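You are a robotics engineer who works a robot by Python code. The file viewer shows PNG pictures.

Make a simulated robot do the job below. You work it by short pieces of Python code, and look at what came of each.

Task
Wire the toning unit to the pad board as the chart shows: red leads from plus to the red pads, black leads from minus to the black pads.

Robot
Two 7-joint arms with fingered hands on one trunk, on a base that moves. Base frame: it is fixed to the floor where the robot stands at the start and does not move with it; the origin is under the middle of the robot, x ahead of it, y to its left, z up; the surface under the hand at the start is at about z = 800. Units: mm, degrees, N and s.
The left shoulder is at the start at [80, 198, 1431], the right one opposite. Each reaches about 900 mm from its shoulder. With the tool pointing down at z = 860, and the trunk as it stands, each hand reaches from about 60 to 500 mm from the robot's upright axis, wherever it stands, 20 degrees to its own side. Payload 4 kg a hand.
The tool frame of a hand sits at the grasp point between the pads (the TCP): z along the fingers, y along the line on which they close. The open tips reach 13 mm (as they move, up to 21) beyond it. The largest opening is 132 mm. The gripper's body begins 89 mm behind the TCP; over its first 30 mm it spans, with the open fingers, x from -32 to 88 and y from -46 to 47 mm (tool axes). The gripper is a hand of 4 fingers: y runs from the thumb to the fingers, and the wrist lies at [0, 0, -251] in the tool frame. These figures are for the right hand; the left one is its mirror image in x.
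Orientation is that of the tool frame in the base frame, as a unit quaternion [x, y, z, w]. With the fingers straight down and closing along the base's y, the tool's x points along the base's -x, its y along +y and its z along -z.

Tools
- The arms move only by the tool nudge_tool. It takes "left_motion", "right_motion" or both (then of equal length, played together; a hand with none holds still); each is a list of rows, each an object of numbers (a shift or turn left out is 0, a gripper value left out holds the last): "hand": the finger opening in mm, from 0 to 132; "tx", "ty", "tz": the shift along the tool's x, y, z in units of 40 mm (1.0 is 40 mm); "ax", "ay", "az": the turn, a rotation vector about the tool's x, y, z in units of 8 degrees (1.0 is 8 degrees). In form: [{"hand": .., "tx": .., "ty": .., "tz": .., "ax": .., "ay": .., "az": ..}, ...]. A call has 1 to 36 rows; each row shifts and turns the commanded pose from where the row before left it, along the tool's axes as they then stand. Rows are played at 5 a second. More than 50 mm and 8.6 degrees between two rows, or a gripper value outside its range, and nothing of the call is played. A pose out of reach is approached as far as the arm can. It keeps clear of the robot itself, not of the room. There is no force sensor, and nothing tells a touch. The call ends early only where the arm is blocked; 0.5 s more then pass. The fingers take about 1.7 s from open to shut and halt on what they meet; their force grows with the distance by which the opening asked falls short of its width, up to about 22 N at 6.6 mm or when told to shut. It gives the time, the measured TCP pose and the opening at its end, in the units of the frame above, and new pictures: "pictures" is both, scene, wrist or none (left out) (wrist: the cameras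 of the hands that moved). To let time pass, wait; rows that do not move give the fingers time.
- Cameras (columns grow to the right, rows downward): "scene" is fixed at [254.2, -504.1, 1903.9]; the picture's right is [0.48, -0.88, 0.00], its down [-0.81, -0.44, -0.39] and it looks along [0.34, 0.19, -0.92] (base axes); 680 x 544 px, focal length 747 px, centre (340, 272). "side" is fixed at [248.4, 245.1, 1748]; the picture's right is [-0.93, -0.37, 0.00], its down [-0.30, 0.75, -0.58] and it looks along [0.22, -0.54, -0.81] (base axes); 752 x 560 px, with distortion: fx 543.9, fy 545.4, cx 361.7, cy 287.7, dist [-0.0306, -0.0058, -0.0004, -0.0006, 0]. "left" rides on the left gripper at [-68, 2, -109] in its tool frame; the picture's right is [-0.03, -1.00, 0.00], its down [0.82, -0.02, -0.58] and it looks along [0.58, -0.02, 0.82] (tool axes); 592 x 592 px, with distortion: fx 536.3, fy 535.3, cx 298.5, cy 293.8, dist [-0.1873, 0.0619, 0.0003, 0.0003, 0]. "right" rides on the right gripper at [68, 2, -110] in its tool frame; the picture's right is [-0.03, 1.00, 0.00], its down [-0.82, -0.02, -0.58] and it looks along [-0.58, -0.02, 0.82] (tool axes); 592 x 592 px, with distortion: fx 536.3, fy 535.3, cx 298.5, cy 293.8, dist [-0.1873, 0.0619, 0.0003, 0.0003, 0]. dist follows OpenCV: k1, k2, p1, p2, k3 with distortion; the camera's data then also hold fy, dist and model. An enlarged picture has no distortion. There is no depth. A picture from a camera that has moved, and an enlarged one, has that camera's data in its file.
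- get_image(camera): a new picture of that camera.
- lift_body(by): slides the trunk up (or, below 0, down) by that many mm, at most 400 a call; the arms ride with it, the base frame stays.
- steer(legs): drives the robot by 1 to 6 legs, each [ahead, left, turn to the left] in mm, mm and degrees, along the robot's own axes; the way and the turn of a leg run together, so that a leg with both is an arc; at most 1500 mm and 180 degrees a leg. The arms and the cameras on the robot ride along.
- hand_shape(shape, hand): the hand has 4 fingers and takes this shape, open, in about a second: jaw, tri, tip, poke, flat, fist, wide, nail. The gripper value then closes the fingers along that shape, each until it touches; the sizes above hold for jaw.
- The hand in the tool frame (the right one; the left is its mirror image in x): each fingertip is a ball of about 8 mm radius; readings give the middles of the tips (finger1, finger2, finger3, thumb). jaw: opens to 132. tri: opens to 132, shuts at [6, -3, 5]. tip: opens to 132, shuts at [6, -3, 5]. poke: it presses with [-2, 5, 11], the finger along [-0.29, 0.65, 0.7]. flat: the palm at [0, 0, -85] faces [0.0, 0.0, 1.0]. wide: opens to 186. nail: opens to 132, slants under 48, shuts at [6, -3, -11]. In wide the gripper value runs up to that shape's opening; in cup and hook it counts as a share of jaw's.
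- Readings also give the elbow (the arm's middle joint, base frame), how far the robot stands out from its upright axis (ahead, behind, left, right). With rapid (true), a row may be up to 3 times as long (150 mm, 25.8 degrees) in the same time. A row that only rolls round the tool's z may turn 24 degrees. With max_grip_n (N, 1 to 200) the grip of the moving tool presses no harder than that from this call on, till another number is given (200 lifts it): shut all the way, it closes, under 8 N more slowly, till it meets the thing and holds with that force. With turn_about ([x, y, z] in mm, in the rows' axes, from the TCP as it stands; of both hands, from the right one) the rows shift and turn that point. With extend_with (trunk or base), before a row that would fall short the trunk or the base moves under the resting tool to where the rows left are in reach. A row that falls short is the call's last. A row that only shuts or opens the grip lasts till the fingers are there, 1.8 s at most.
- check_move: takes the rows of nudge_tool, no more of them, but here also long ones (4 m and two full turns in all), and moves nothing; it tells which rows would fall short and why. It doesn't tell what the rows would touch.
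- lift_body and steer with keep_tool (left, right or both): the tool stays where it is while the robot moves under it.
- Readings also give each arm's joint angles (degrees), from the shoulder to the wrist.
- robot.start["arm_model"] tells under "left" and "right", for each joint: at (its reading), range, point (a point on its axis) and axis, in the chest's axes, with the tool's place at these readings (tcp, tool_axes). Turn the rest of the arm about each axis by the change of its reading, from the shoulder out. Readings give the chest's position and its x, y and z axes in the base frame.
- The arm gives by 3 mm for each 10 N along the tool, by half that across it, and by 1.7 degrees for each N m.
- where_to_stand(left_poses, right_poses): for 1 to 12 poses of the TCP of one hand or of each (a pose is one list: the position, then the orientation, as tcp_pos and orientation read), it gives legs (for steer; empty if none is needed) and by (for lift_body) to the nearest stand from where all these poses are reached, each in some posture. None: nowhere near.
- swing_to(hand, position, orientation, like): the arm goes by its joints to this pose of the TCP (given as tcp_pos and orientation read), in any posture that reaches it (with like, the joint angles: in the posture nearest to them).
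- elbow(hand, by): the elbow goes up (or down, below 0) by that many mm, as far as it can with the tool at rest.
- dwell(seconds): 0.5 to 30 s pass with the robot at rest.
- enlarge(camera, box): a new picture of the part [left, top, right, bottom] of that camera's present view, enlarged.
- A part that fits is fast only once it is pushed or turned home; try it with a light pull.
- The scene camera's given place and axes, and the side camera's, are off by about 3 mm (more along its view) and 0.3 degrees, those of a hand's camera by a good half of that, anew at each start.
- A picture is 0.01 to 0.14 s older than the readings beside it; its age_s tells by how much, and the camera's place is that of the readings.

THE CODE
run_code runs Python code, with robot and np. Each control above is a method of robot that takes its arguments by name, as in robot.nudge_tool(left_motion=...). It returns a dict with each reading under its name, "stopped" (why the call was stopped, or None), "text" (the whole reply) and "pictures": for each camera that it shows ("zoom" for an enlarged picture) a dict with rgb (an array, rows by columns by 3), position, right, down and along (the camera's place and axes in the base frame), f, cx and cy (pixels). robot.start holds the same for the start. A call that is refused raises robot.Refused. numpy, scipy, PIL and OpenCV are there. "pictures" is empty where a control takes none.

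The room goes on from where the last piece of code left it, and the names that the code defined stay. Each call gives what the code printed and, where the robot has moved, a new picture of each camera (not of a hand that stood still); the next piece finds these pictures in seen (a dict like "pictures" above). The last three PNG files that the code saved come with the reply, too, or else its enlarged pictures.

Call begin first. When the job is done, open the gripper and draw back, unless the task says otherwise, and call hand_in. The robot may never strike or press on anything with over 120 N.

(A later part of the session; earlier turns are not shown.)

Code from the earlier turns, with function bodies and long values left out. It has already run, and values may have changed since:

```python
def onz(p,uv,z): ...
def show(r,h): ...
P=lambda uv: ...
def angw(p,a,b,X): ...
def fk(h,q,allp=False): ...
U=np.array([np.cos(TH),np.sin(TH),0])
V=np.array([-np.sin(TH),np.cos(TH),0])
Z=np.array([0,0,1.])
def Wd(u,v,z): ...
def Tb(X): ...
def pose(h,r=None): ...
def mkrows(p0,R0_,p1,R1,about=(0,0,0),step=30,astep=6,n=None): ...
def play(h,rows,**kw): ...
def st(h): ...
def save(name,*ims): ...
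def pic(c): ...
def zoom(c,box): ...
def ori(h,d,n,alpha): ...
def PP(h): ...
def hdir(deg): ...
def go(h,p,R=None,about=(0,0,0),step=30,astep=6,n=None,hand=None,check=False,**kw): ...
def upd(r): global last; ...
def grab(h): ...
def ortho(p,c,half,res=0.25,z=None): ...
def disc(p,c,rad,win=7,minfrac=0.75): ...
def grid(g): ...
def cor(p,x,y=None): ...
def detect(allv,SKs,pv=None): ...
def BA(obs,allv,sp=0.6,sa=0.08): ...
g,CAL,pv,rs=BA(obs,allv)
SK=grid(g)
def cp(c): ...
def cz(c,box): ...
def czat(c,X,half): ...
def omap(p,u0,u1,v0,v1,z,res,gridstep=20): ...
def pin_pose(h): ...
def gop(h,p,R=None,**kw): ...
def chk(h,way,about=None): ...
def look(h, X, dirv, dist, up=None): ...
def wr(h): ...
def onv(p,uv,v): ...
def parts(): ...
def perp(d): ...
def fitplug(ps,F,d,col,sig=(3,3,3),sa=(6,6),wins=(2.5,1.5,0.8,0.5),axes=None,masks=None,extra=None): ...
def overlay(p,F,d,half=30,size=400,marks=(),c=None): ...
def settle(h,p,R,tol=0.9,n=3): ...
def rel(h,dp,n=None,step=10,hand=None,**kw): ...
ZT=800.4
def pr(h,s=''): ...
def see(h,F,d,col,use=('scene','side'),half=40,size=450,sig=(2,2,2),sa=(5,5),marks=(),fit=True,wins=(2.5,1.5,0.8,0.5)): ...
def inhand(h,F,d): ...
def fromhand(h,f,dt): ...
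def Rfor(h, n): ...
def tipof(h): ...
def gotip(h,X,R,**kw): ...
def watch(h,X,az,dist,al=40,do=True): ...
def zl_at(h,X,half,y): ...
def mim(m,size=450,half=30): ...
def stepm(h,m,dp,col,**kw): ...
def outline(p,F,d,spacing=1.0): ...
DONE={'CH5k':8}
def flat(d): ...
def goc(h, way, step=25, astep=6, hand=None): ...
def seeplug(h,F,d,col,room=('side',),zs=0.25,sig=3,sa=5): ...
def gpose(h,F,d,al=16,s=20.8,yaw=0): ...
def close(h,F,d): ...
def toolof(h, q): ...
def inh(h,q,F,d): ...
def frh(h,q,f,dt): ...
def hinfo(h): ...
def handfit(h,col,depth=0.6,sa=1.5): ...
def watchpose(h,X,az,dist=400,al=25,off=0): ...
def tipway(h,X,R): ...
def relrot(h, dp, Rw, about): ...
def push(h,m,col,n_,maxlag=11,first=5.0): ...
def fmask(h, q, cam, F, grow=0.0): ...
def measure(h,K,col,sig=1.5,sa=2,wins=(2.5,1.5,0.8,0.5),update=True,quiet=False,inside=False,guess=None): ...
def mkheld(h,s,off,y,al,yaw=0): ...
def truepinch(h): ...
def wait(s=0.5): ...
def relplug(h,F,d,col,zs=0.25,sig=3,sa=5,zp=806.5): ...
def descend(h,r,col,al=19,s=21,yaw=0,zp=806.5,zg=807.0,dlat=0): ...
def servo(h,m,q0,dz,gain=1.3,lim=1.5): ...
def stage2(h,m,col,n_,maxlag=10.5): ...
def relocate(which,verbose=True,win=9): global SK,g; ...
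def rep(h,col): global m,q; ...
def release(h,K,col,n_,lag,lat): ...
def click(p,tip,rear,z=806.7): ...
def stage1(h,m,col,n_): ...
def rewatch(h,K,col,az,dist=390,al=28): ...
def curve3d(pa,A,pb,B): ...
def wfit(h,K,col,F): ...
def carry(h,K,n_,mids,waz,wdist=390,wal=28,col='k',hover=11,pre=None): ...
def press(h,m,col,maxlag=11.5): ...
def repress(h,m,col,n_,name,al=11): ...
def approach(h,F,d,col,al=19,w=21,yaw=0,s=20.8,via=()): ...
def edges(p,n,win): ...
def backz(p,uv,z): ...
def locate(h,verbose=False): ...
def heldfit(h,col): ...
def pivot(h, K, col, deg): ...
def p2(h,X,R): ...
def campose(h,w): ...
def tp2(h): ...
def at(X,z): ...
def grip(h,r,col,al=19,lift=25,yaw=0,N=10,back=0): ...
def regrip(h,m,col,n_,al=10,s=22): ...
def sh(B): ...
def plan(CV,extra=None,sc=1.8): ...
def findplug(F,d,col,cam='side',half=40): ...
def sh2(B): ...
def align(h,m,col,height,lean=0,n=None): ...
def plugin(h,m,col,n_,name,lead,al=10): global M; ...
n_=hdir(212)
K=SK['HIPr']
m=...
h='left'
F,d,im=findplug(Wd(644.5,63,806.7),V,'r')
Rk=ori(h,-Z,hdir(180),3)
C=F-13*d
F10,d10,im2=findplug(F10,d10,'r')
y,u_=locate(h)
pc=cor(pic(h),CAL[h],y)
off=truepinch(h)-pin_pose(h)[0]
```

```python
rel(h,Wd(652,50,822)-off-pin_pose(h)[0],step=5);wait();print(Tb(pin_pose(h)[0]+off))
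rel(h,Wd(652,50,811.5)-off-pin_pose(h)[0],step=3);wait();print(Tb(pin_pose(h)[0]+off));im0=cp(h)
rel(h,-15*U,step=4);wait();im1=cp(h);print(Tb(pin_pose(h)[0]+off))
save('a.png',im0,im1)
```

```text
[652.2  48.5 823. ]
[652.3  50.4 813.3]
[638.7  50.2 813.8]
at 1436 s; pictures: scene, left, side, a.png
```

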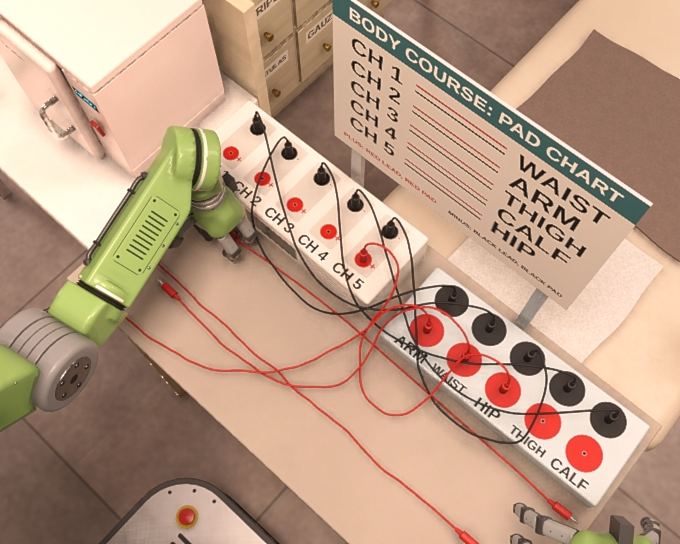

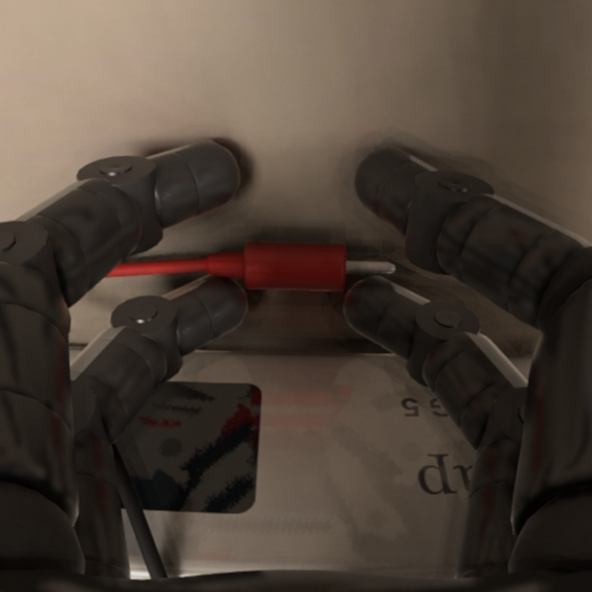

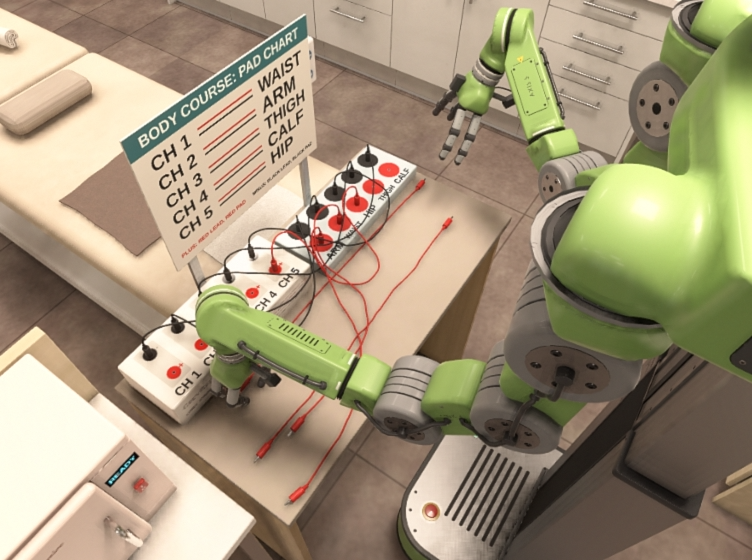

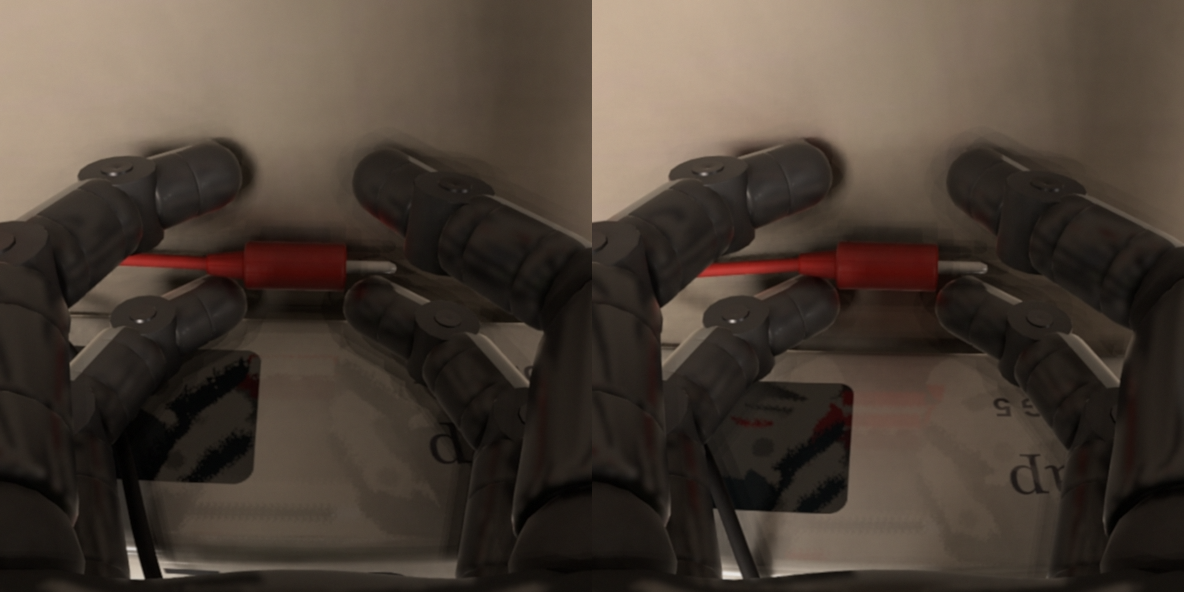

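```python
rel(h,-58*U+0.8*Z,step=5);wait();im0=cp(h);print(Tb(pin_pose(h)[0]+off))
rel(h,4*U+6*Z,step=4);rel(h,70*Z,step=15);wait(1.5)
pa=czat('scene',Wd(580,20,806),90);pb=czat('side',Wd(600,-580,806),50)
save('a.png',im0,cp(h));save('b.png',omap(pa,480,670,-120,130,806,0.5,20),omap(pb,520,680,-650,-480,806,0.4,20))
F10,d10,im2=findplug(F10,d10,'r')
```

```text
[580.6  50.4 814. ]
  found [423.1 161.  806. ] az 76.7 [(133, 150)]
at 1443 s; pictures: scene, left, side, a.png, b.png
```

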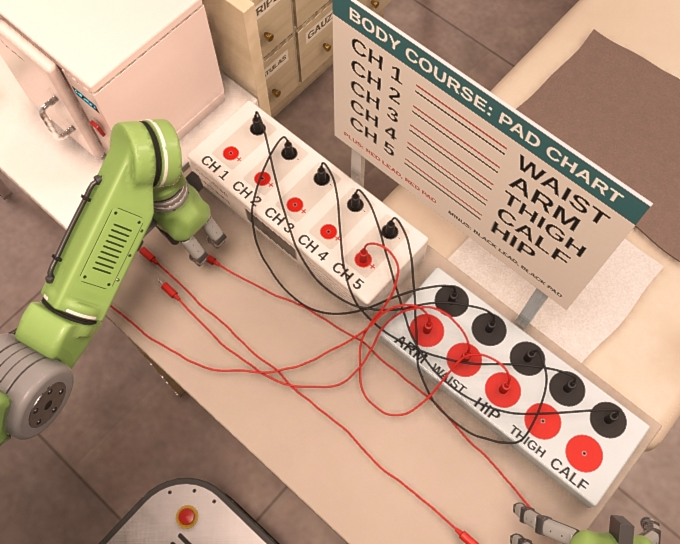

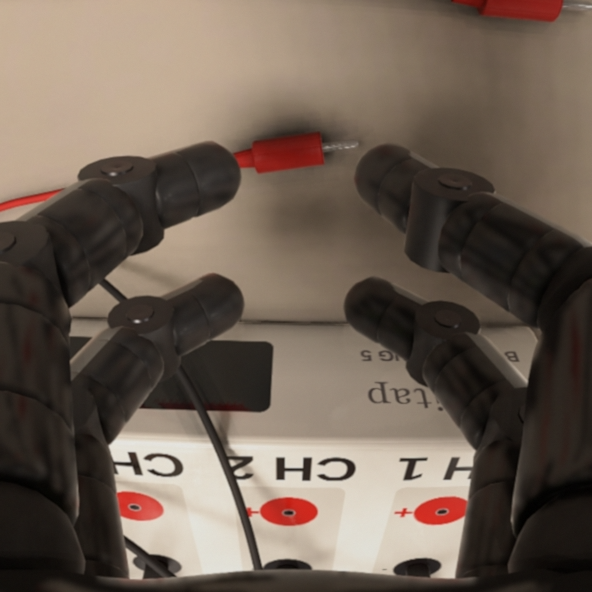

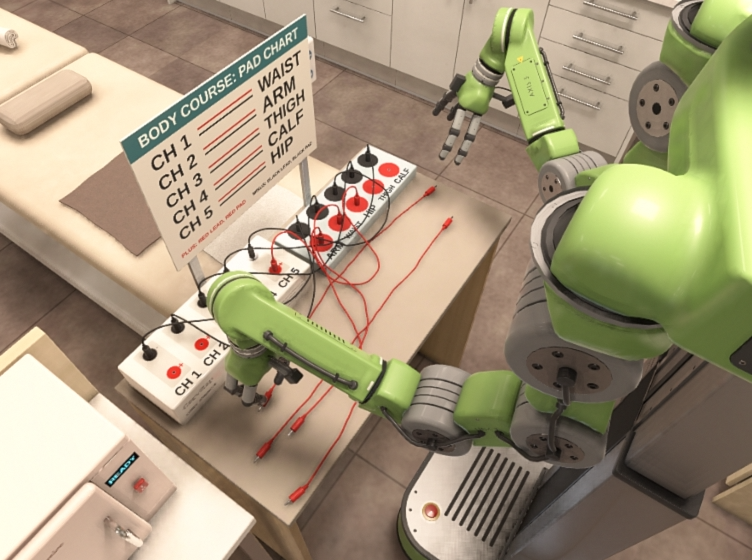

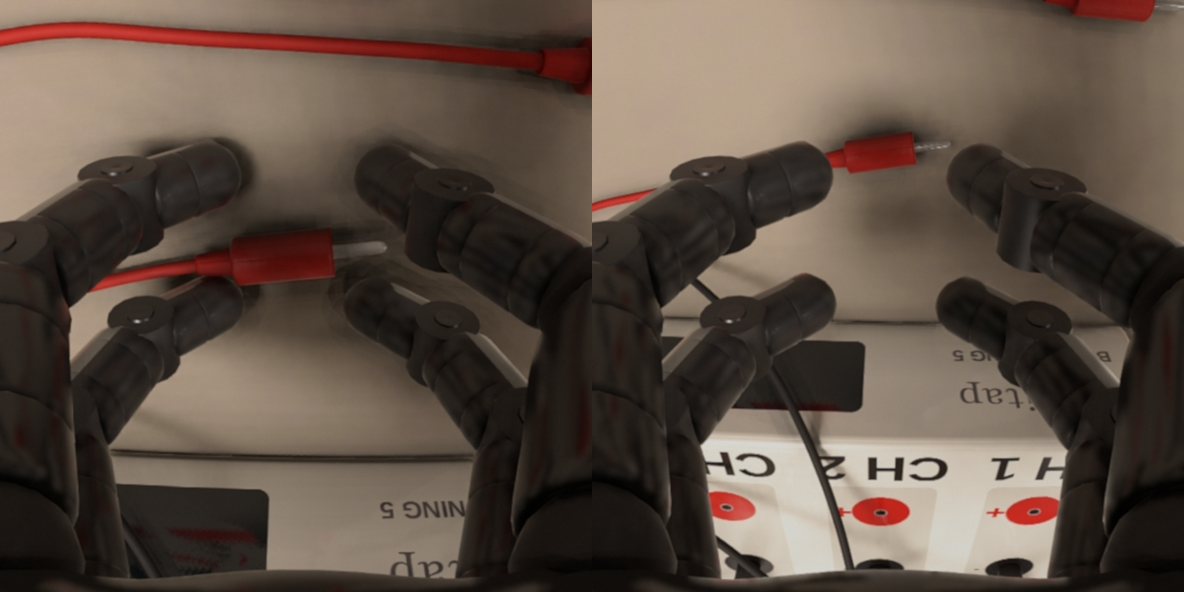

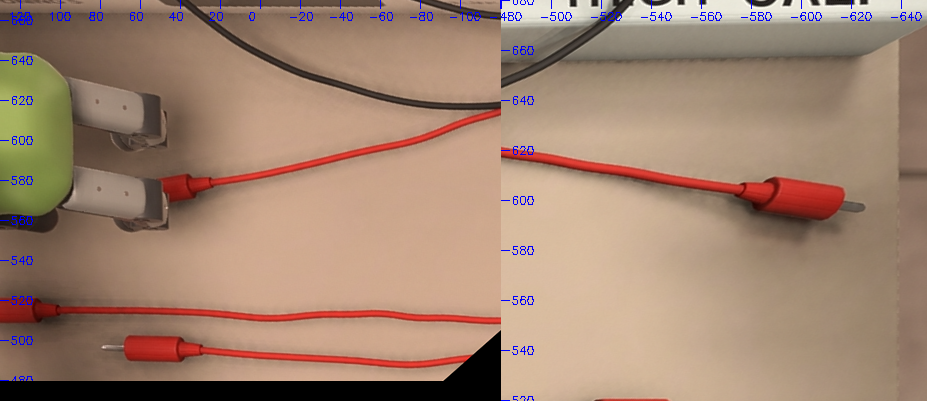

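```python
def trim(h,r,col,s,tol=1.1):
    for i in range(3):
        e=(r['F']-s*r['d']-r['q'])*[1,1,0]
        if abs(e@r['d'])<tol and np.linalg.norm(e)<2.2: break
        rel(h,e*0.8+0.5*Z,n=1);rel(h,-0.7*Z,n=1);wait();r=relplug(h,r['F'],r['d'],col,sig=2,sa=2)
    return r
n_=hdir(150)
pc=cp(h);F,d=click(pc,(358,145),(233,159));r=relplug(h,F,d,'r')
F,d=r['F'],r['d']
r=approach(h,F,d,'r',yaw=-10,s=19.5,via=[(Wd(595,45,930),ori(h,-Z,hdir(140),0))])
r=descend(h,r,'r',s=19.5,yaw=-10);r=trim(h,r,'r',19.5);im0=r['im']
im=grip(h,r,'r',N=8)
save('a.png',im0,im,cp(h))
```

```text
plug [573.2  59.6 806.4] az 100.2 s 10.8 lat 9.8 h 86.6 [(123, 150)]
  plug [571.5  60.  806.4] az 99.8 s 19.7 lat 1.3 h 36.4 [(127, 139)]
  plug [572.3  60.1 806.5] az 100.0 s 18.5 lat -0.6 h 17.2 [(124, 137)]
  plug [571.5  60.4 806.6] az 100.0 s 19.6 lat -0.7 h 7.1 [(127, 136)]
  held s 20.5 off -2.2 y 2.6 alpha 20.5 yaw 5.3 [(108, 136)] [[18.2, 11.8, 6.1], [18.4, -11.9, 4.7]]
at 1459 s; pictures: scene, left, side, a.png
```

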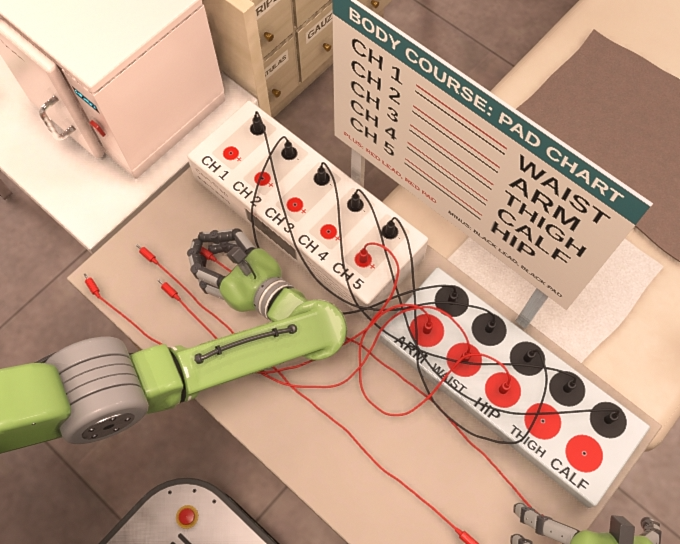

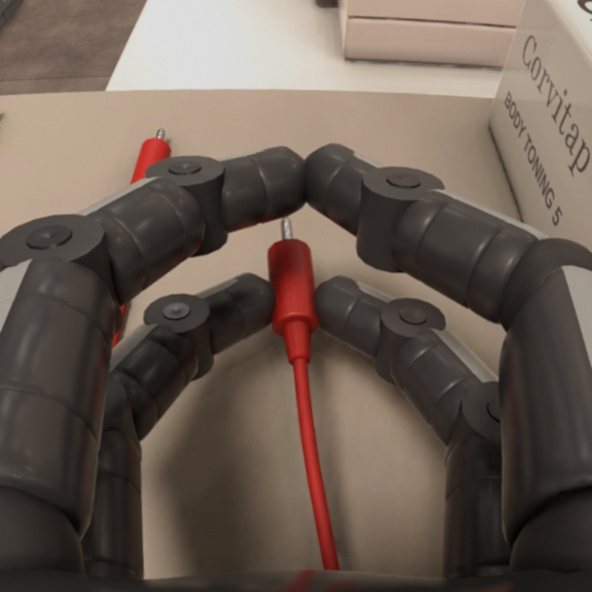

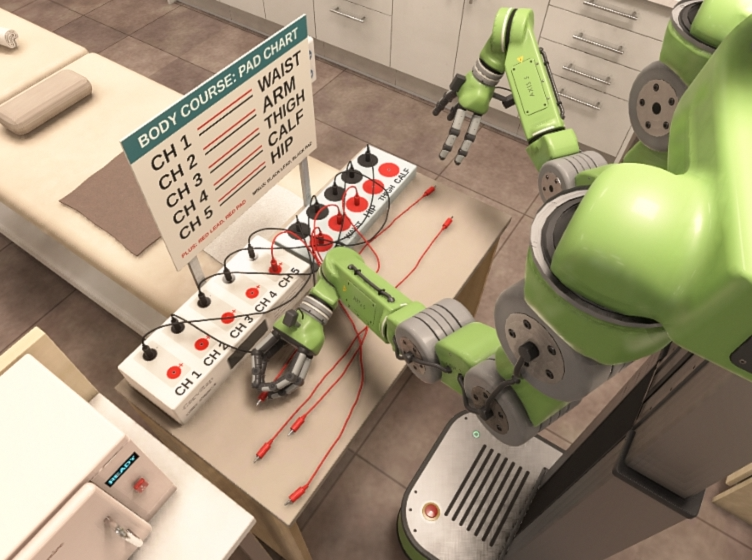

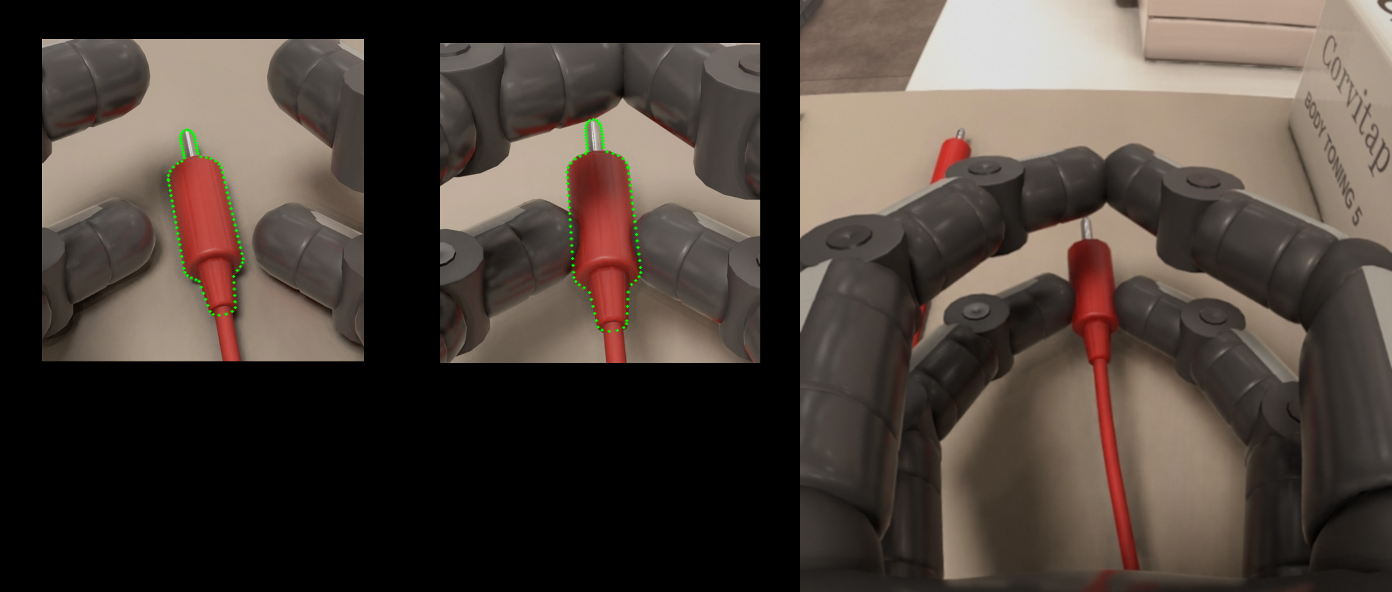

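```python
K=SK['CH4r']
q,Rg=pin_pose(h)
goc(h,[(Wd(540,15,875),Rg),(Wd(580,-15,940),Rfor(h,hdir(120))),(Wd(630,-50,975),Rfor(h,hdir(140))),tipway(h,K+65*Z+25*n_,Rfor(h,n_))],step=20,astep=5)
goc('right',[(Wd(560,-400,1010),ori('right',-Z,hdir(210),25)),watchpose('right',K+15*Z,207,400,al=25)],hand=132);wait()
im0=czat('right',K+15*Z,100)
goc(h,[tipway(h,K+52*Z,Rfor(h,n_)),tipway(h,K+25*Z,Rfor(h,n_)),tipway(h,K+12*Z,Rfor(h,n_))],step=8);wait()
m=measure(h,K,'r',sig=2,wins=(3.5,2.5,1.5,0.8,0.5))
save('a.png',im0,mim(m,400,30))
F10,d10,im2=findplug(F10,d10,'r')
```

```text
tip [ 0.9  1.6 13. ] tilt [0. 2.] [(112, 135), (75, 143)] discs 2 9 | byhand [ 0.9  1.6 13. ] s 20.2 off -1.7 y 1.9 alpha 21.3 yaw 3.5
  found [418.4 162.1 805.9] az 76.8 [(129, 150)]
at 1474 s; pictures: scene, right, left, side, a.png
```

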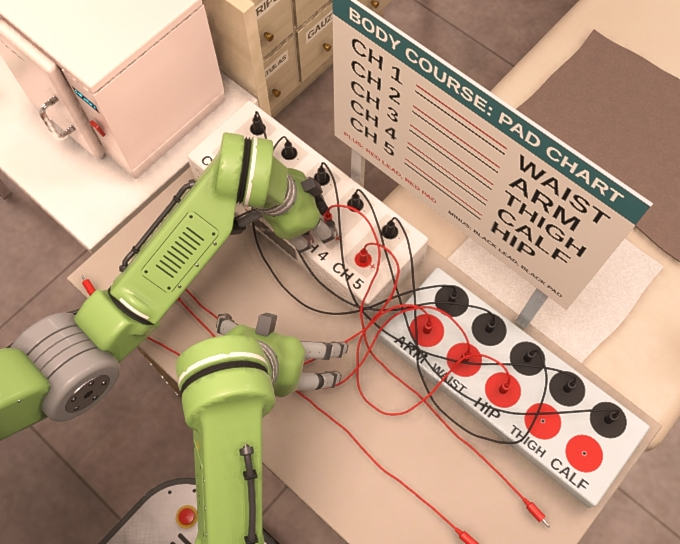

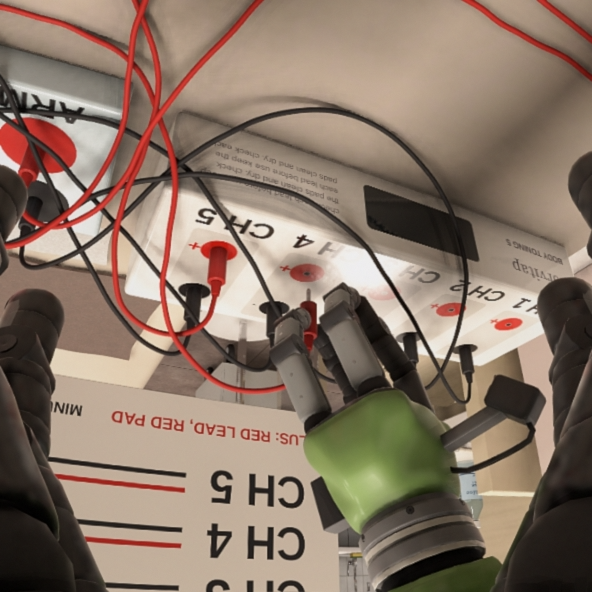

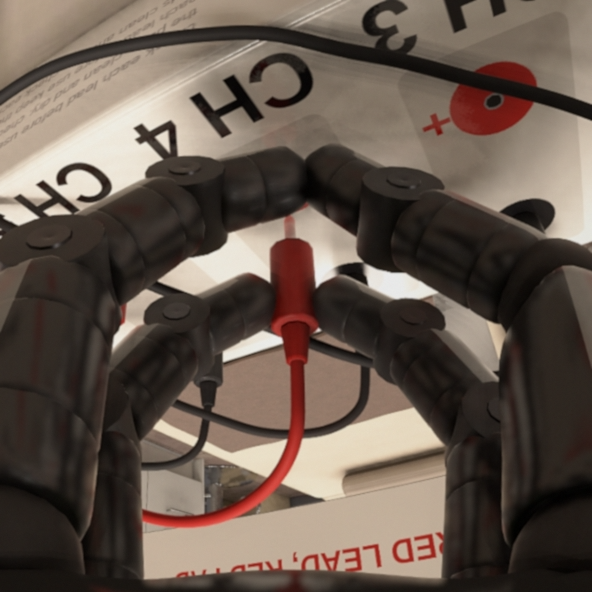

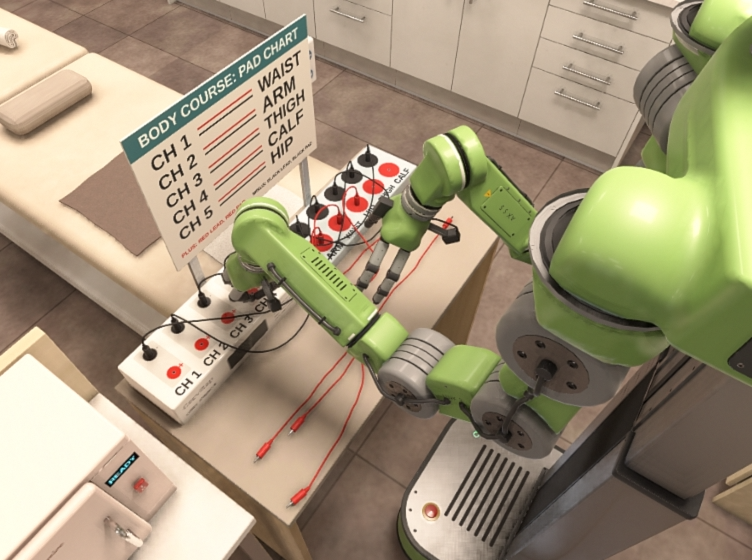

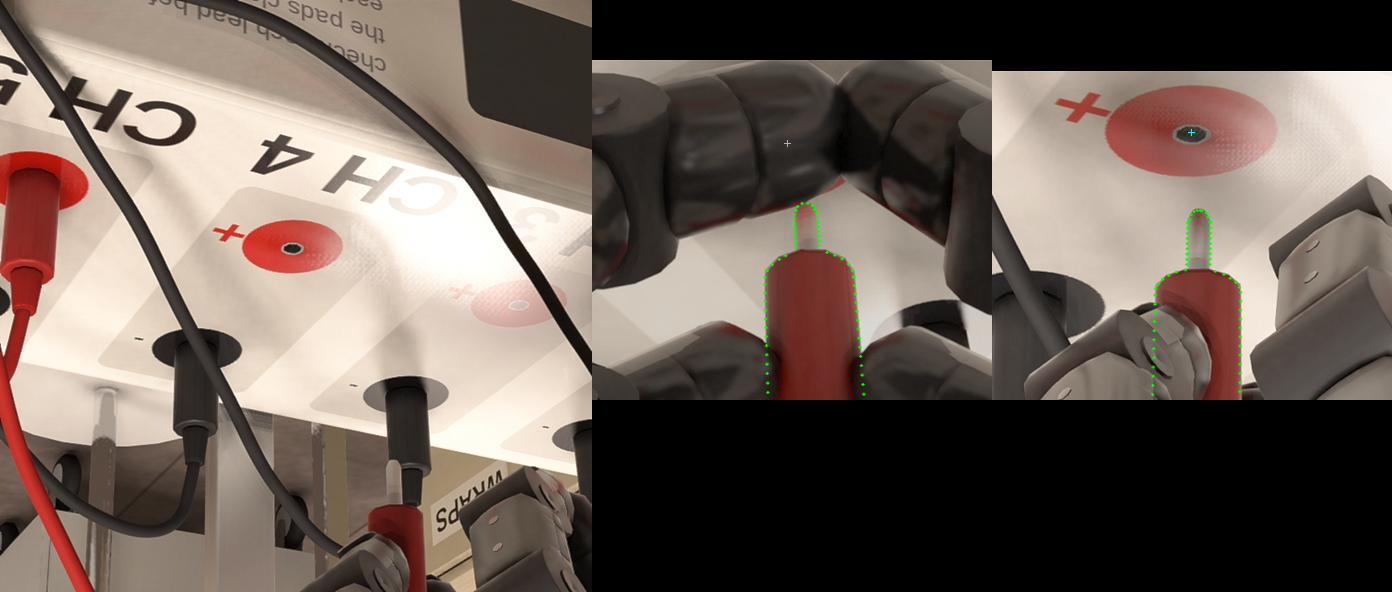

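```python
def first(h,m,col,n_):
    for i in range(8):
        m=align(h,m,col,2.5)
        if np.linalg.norm(m['e'][:2])<(0.6 if i<2 else 0.8 if i<4 else 0.95) and m['e'][2]<3.8:break
    else: raise RuntimeError('not centred')
    im=mim(m,350,25);save('a.png',im)
    return stage1(h,m,col,n_),im
def second(h,m,col,n_,name,lead,al=10):
    m=regrip(h,m,col,n_,al);m=press(h,m,col);m=release(h,m['K'],col,n_,m['lag'],m['lat'])
    im=mim(m,350,30);relocate('unit' if name.startswith('CH') else 'board');DONE[name]=(lead,round(float(m['e'][2]),1))
    return m,im
m,im=first(h,m,'r',n_)
F10,d10,im2=findplug(F10,d10,'r')
if Tb(F10)[0]>413:
    m,im1=second(h,m,'r',n_,'CH4r',1,al=11);F10,d10,im2=findplug(F10,d10,'r');save('a.png',im,im1,im2)
```

```text
tip [ 1.1 -0.1  3.7] tilt [0.1 0.3] [(111, 136), (74, 143)] discs 3 8 | byhand [ 1.1 -0.1  3.7] s 20.3 off -1.8 y 1.9 alpha 21.5 yaw 3.5
  tip [ 1.1 -0.1  3.7] tilt [0.1 0.3] [(108, 136), (74, 143)] discs 3 8 | byhand [ 1.1 -0.1  3.7] s 20.2 off -1.8 y 1.9 alpha 21.5 yaw 3.5
  tip [-0.1 -0.4  2.9] tilt [0.  0.3] [(112, 136), (75, 143)] discs 3 8 | byhand [-0.1 -0.4  2.9] s 20.3 off -1.8 y 1.9 alpha 21.4 yaw 3.5
  s1 depth -2.4 lag 0.6 [-1.6  0. ];  s1 depth -4.7 lag 1.3 [-0.1 -0.2];  s1 depth -7.5 lag 1.5 [-0.  -0.5];
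  tip [-0.   0.1 -6.7] tilt [0.4 1.1] [(82, 107), (38, 110)] discs 3 8 | byhand [ 0.1 -0.5 -7.5] s 20.3 off -1.8 y 1.9 alpha 21.4 yaw 3.5
  found [418.4 162.2 805.8] az 76.8 [(126, 150)]
  regrip: tilt free [ 2.1 -0.1] gripped [1.5 0.6] now [1.3 0.6] depth -6.7 [(71, 100), (76, 109)]
  lag/hand/depth/tilt 2.2/-7.5/-6.8/1.0 3.9/-8.9/-7.9/2.0 5.1/-9.7/-8.5/1.3 6.8/-10.0/-8.8/0.7 7.8/-10.6/-9.3/0.7 6.5/-13.4/-12.1/1.1 6.7/-14.8/-13.3/1.4 8.0/-15.1/-13.4/0.4 9.4/-15.3/-13.4/0.1
  tip [  0.2  -0.1 -13.2] tilt [ 1.1 -0.6] [(74, 100), (19, 101)] discs 5 10 | byhand [-20.6  11.2  -1.3] s 22.0 off 0.0 y 0.0 alpha 11.0 yaw 0.0
  unit moved [-0.0, 0.02, -0.0] n 18 rms 0.02
  found [418.4 162.2 805.7] az 76.8 [(127, 150)]
at 1502 s; pictures: scene, left, side, a.png
```

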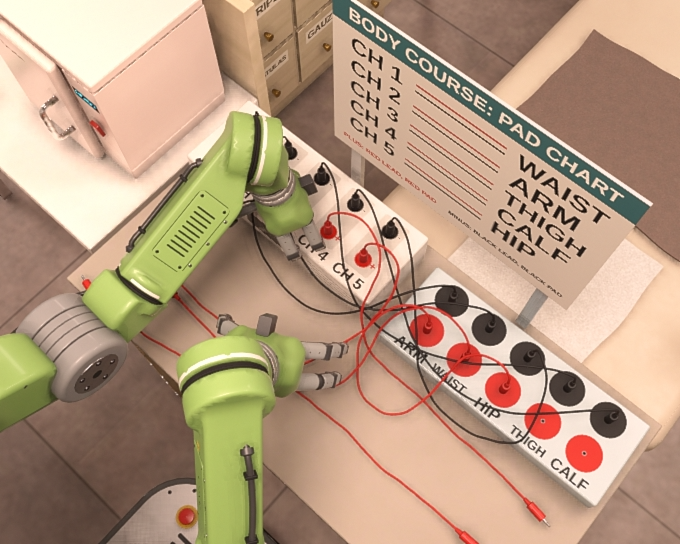

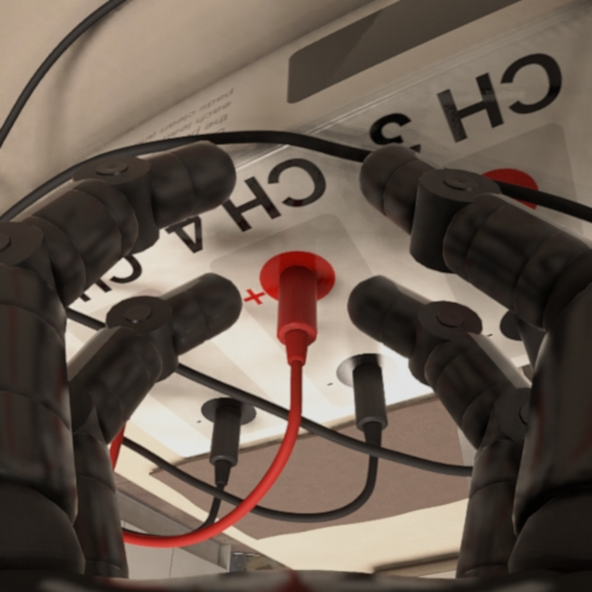

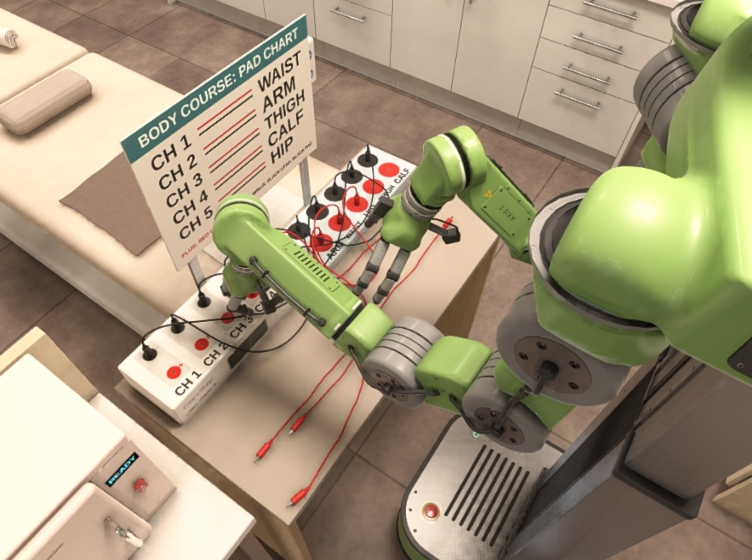

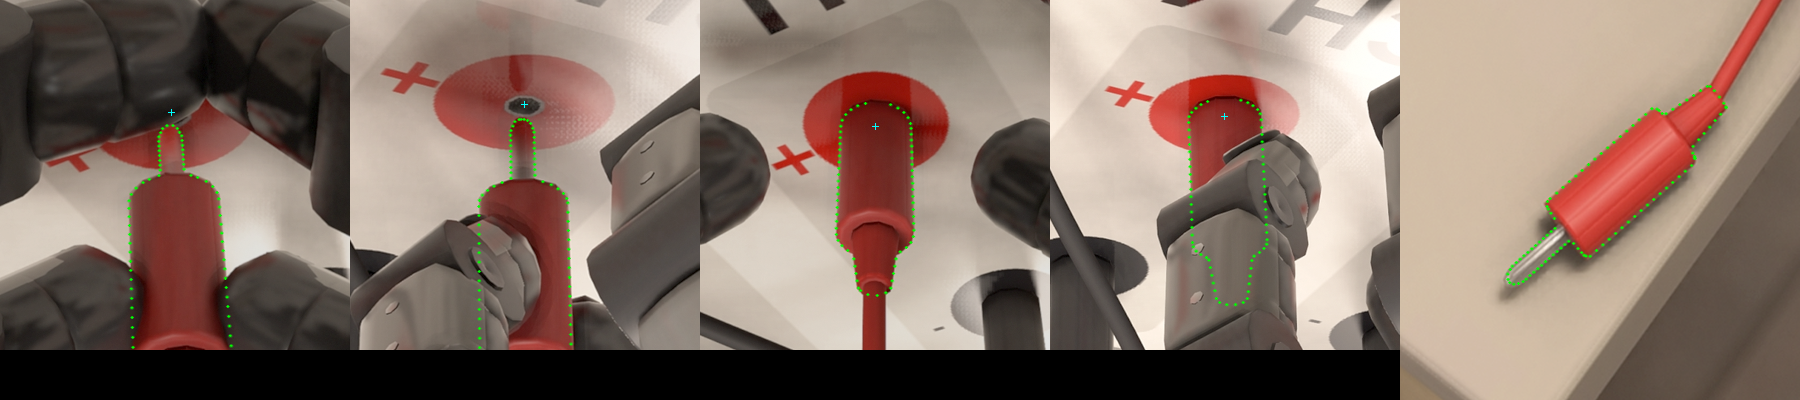

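```python
rel(h,50*Z,step=12);rel(h,30*n_+20*Z,step=20)
goc('right',[(Wd(560,-450,1000),ori('right',-Z,hdir(210),25))],hand=132)
F10,d10,im2=findplug(Wd(418.4,162.2,806.6),d10,'r')
r=approach(h,F10,d10,'r',yaw=8,s=19.5,w=24,via=[(Wd(620,30,975),ori(h,-Z,hdir(125),5))])
save('a.png',im2,r['im'],cp(h))
```

```text
found [418.2 162.3 806.5] az 76.8 [(127, 150)]
  plug [418.3 164.5 806.6] az 76.6 s 19.9 lat -0.9 h 39.7 [(117, 139)]
at 1515 s; pictures: scene, right, left, side, a.png
```

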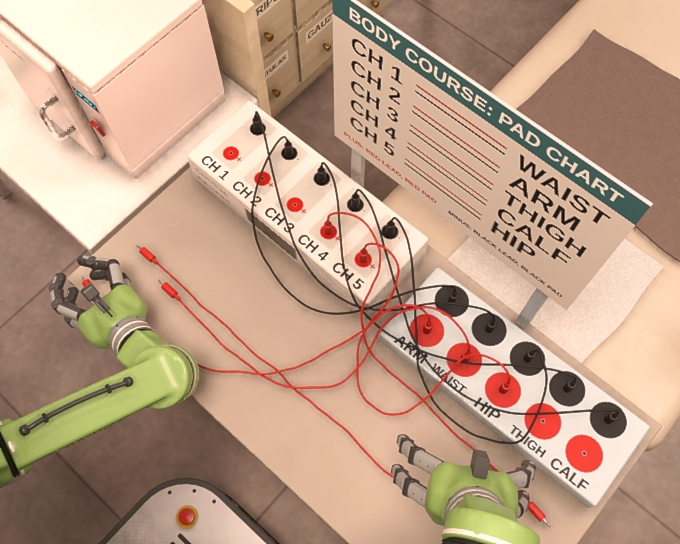

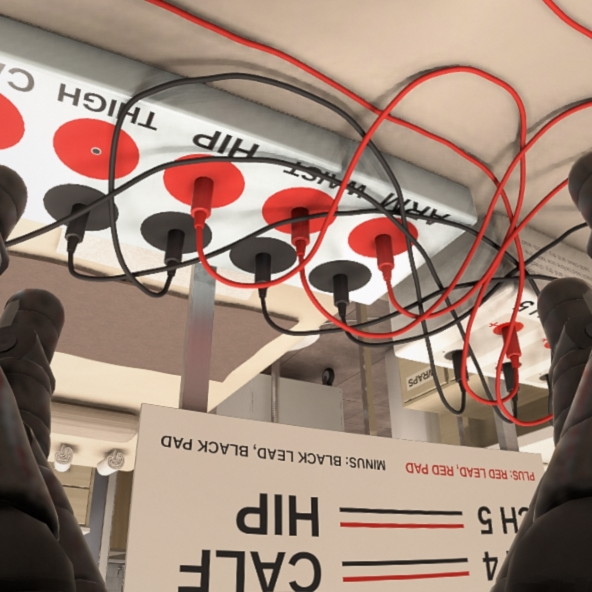

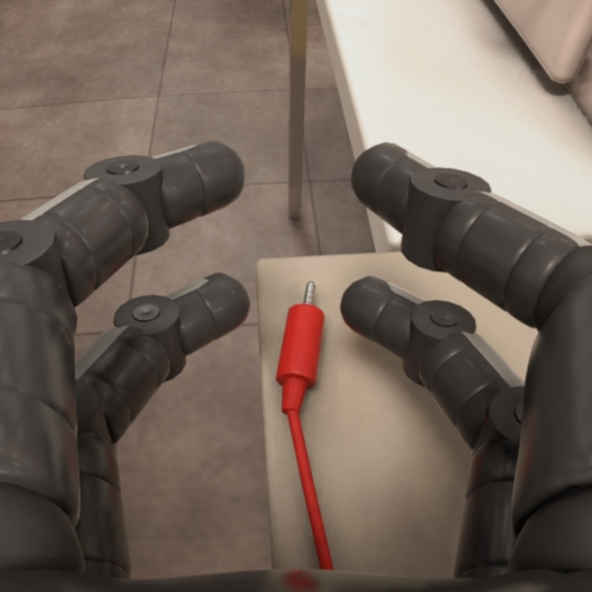

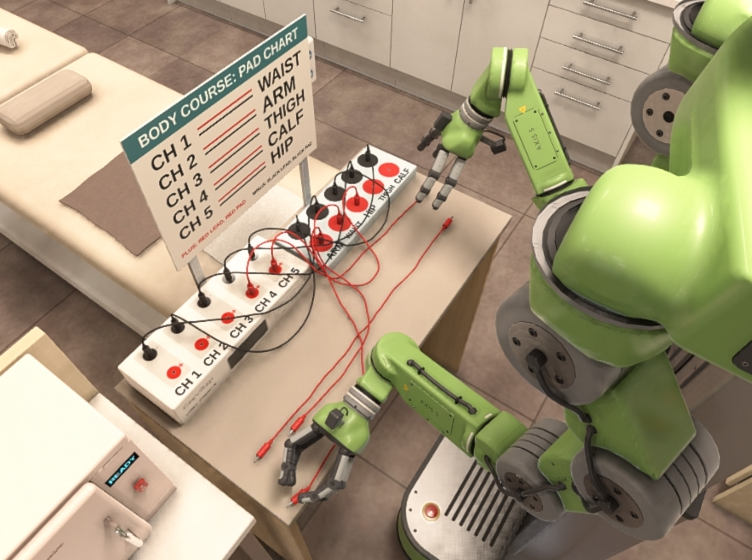

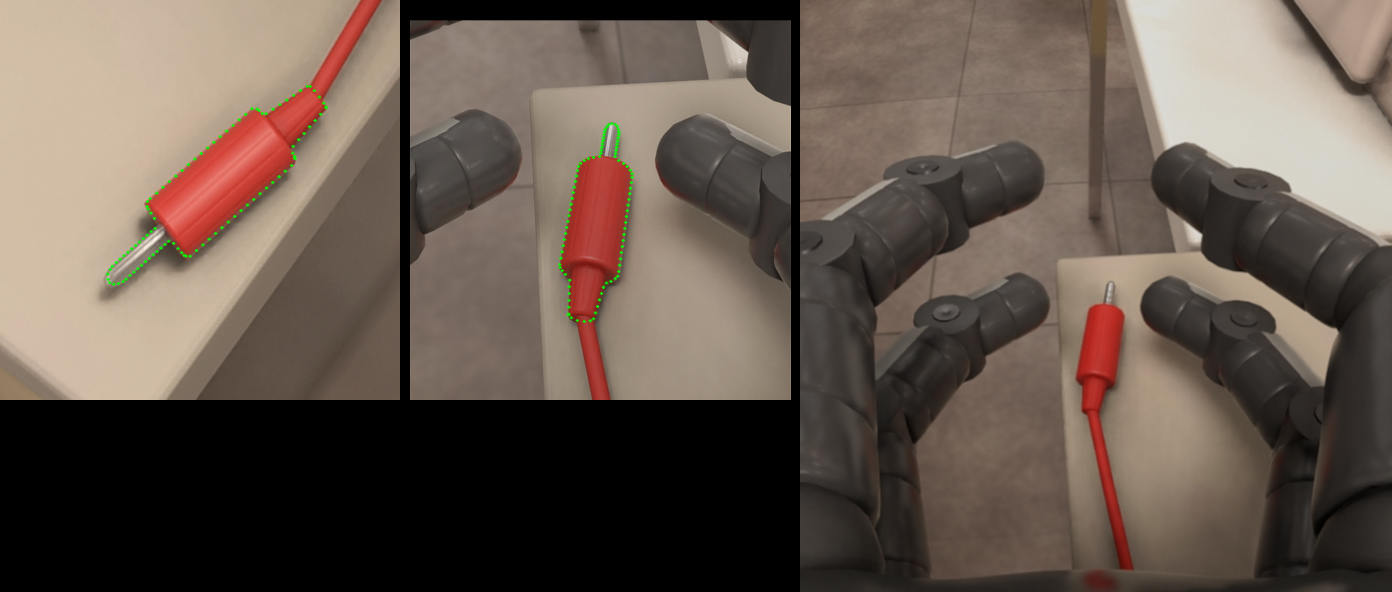

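```python
r=descend(h,r,'r',s=19.5,yaw=8,zg=807.4);r=trim(h,r,'r',19.5)
im=grip(h,r,'r',N=8,back=10*U)
n_=hdir(105);K=SK['CH2r']
q,Rg=pin_pose(h)
goc(h,[(Wd(470,135,865),Rg),(Wd(540,125,905),Rg),(Wd(610,110,955),Rfor(h,hdir(100))),tipway(h,K+60*Z+35*hdir(120),Rfor(h,n_))],step=20,astep=5)
wr(h)
goc('right',[watchpose('right',K+15*Z,222,400,al=26)],hand=132);wait()
save('a.png',im,czat('right',K+15*Z,100),cp('left'))
```

```text
plug [417.6 163.9 806.5] az 76.5 s 21.1 lat 1.5 h 15.2 [(118, 137)]
  plug [417.4 163.1 806.3] az 76.7 s 17.9 lat 0.1 h 6.3 [(121, 136)]
  plug [417.7 163.5 806.6] az 76.6 s 19.5 lat 0.3 h 7.8 [(118, 136)]
  held s 20.5 off -2.0 y -0.1 alpha 20.3 yaw -3.8 [(97, 136)] [[18.0, 13.0, 4.7], [18.1, -10.4, 3.6]]
left J3 [ 247.6    2.7 1191.4] J4 [ 404.4   69.6 1171.2] wrist [ 685.4  189.7 1202.9] ax5 [-0.9, -0.38, -0.22] ax6 [-0.83, 0.43, 0.36]
at 1535 s; pictures: scene, right, left, side, a.png
```

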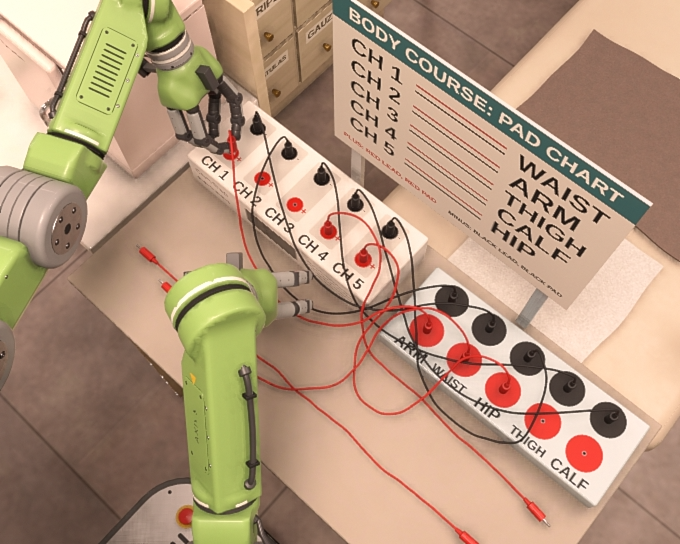

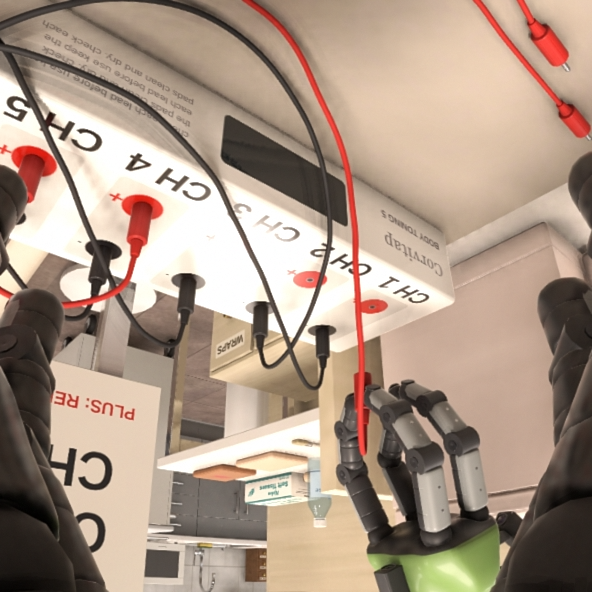

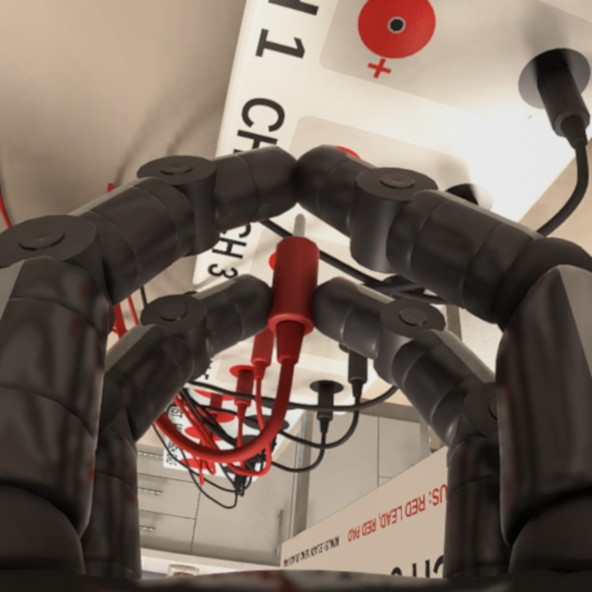

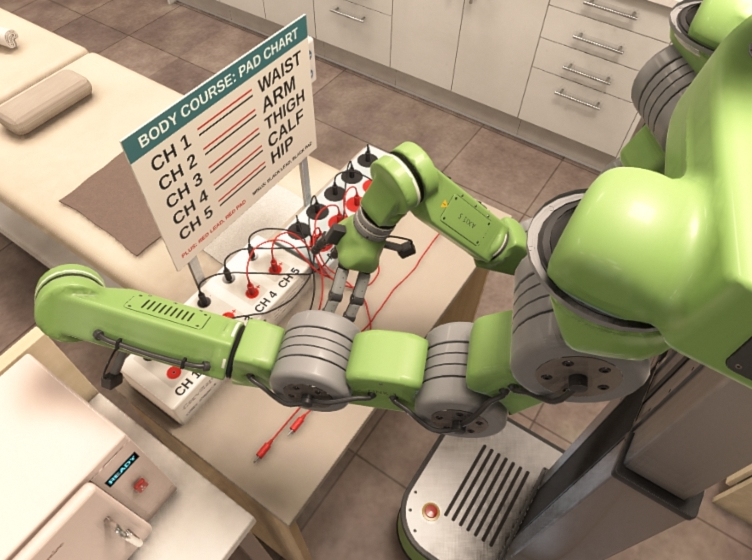

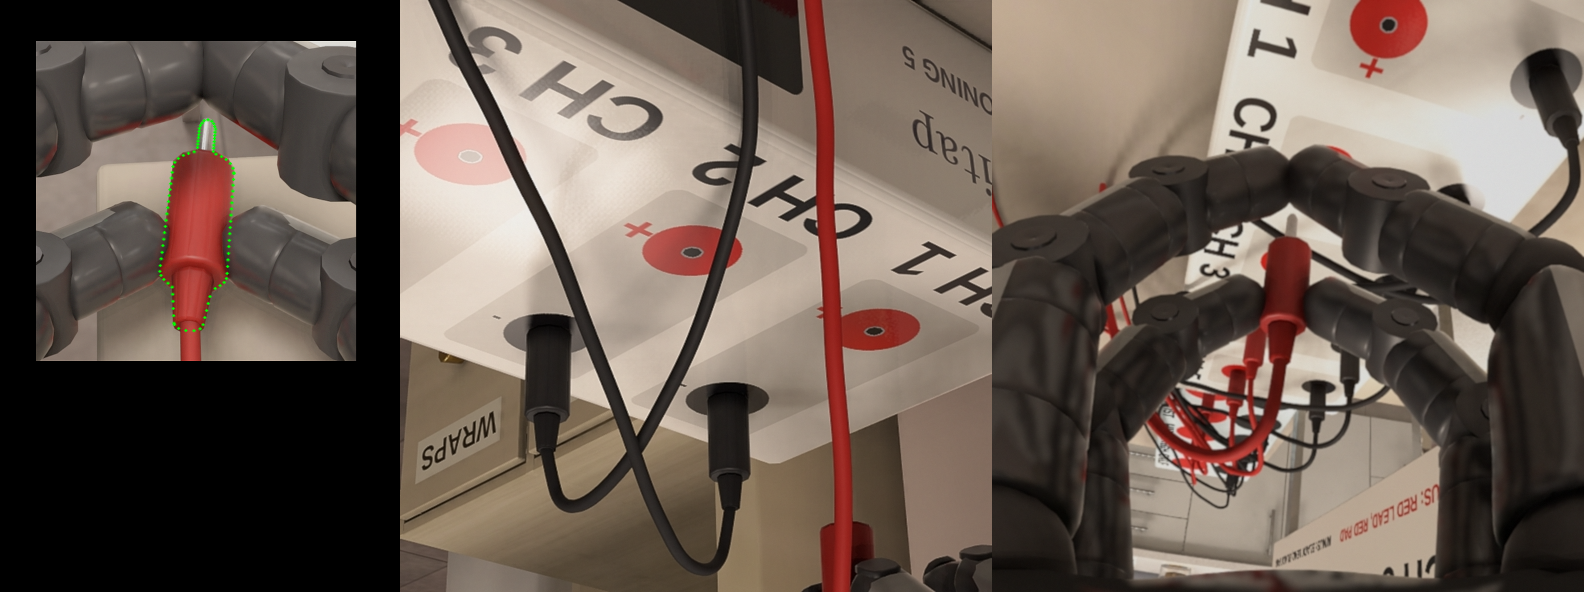

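```python
goc('right',[watchpose('right',K+15*Z,238,400,al=27)]);wait()
Rn=Rfor(h,n_)
goc(h,[tipway(h,K+40*Z+24*hdir(110),Rn),tipway(h,K+10*Z+20*hdir(110),Rn)],step=8);wait()
im0=czat('right',K+25*Z,90)
goc(h,[tipway(h,K+10*Z,Rn)],step=4);wait()
m=measure(h,K,'r',sig=2,wins=(3.5,2.5,1.5,0.8,0.5))
save('a.png',im0,czat('right',K+25*Z,90));save('b.png',mim(m,400,30))
```

```text
tip [-1.3  0.8  8.8] tilt [-3.5 -0.2] [(110, 137), (71, 143)] discs 7 10 | byhand [-1.3  0.8  8.8] s 21.6 off -1.6 y 0.1 alpha 21.1 yaw -0.5
at 1541 s; pictures: scene, right, left, side, a.png, b.png
```

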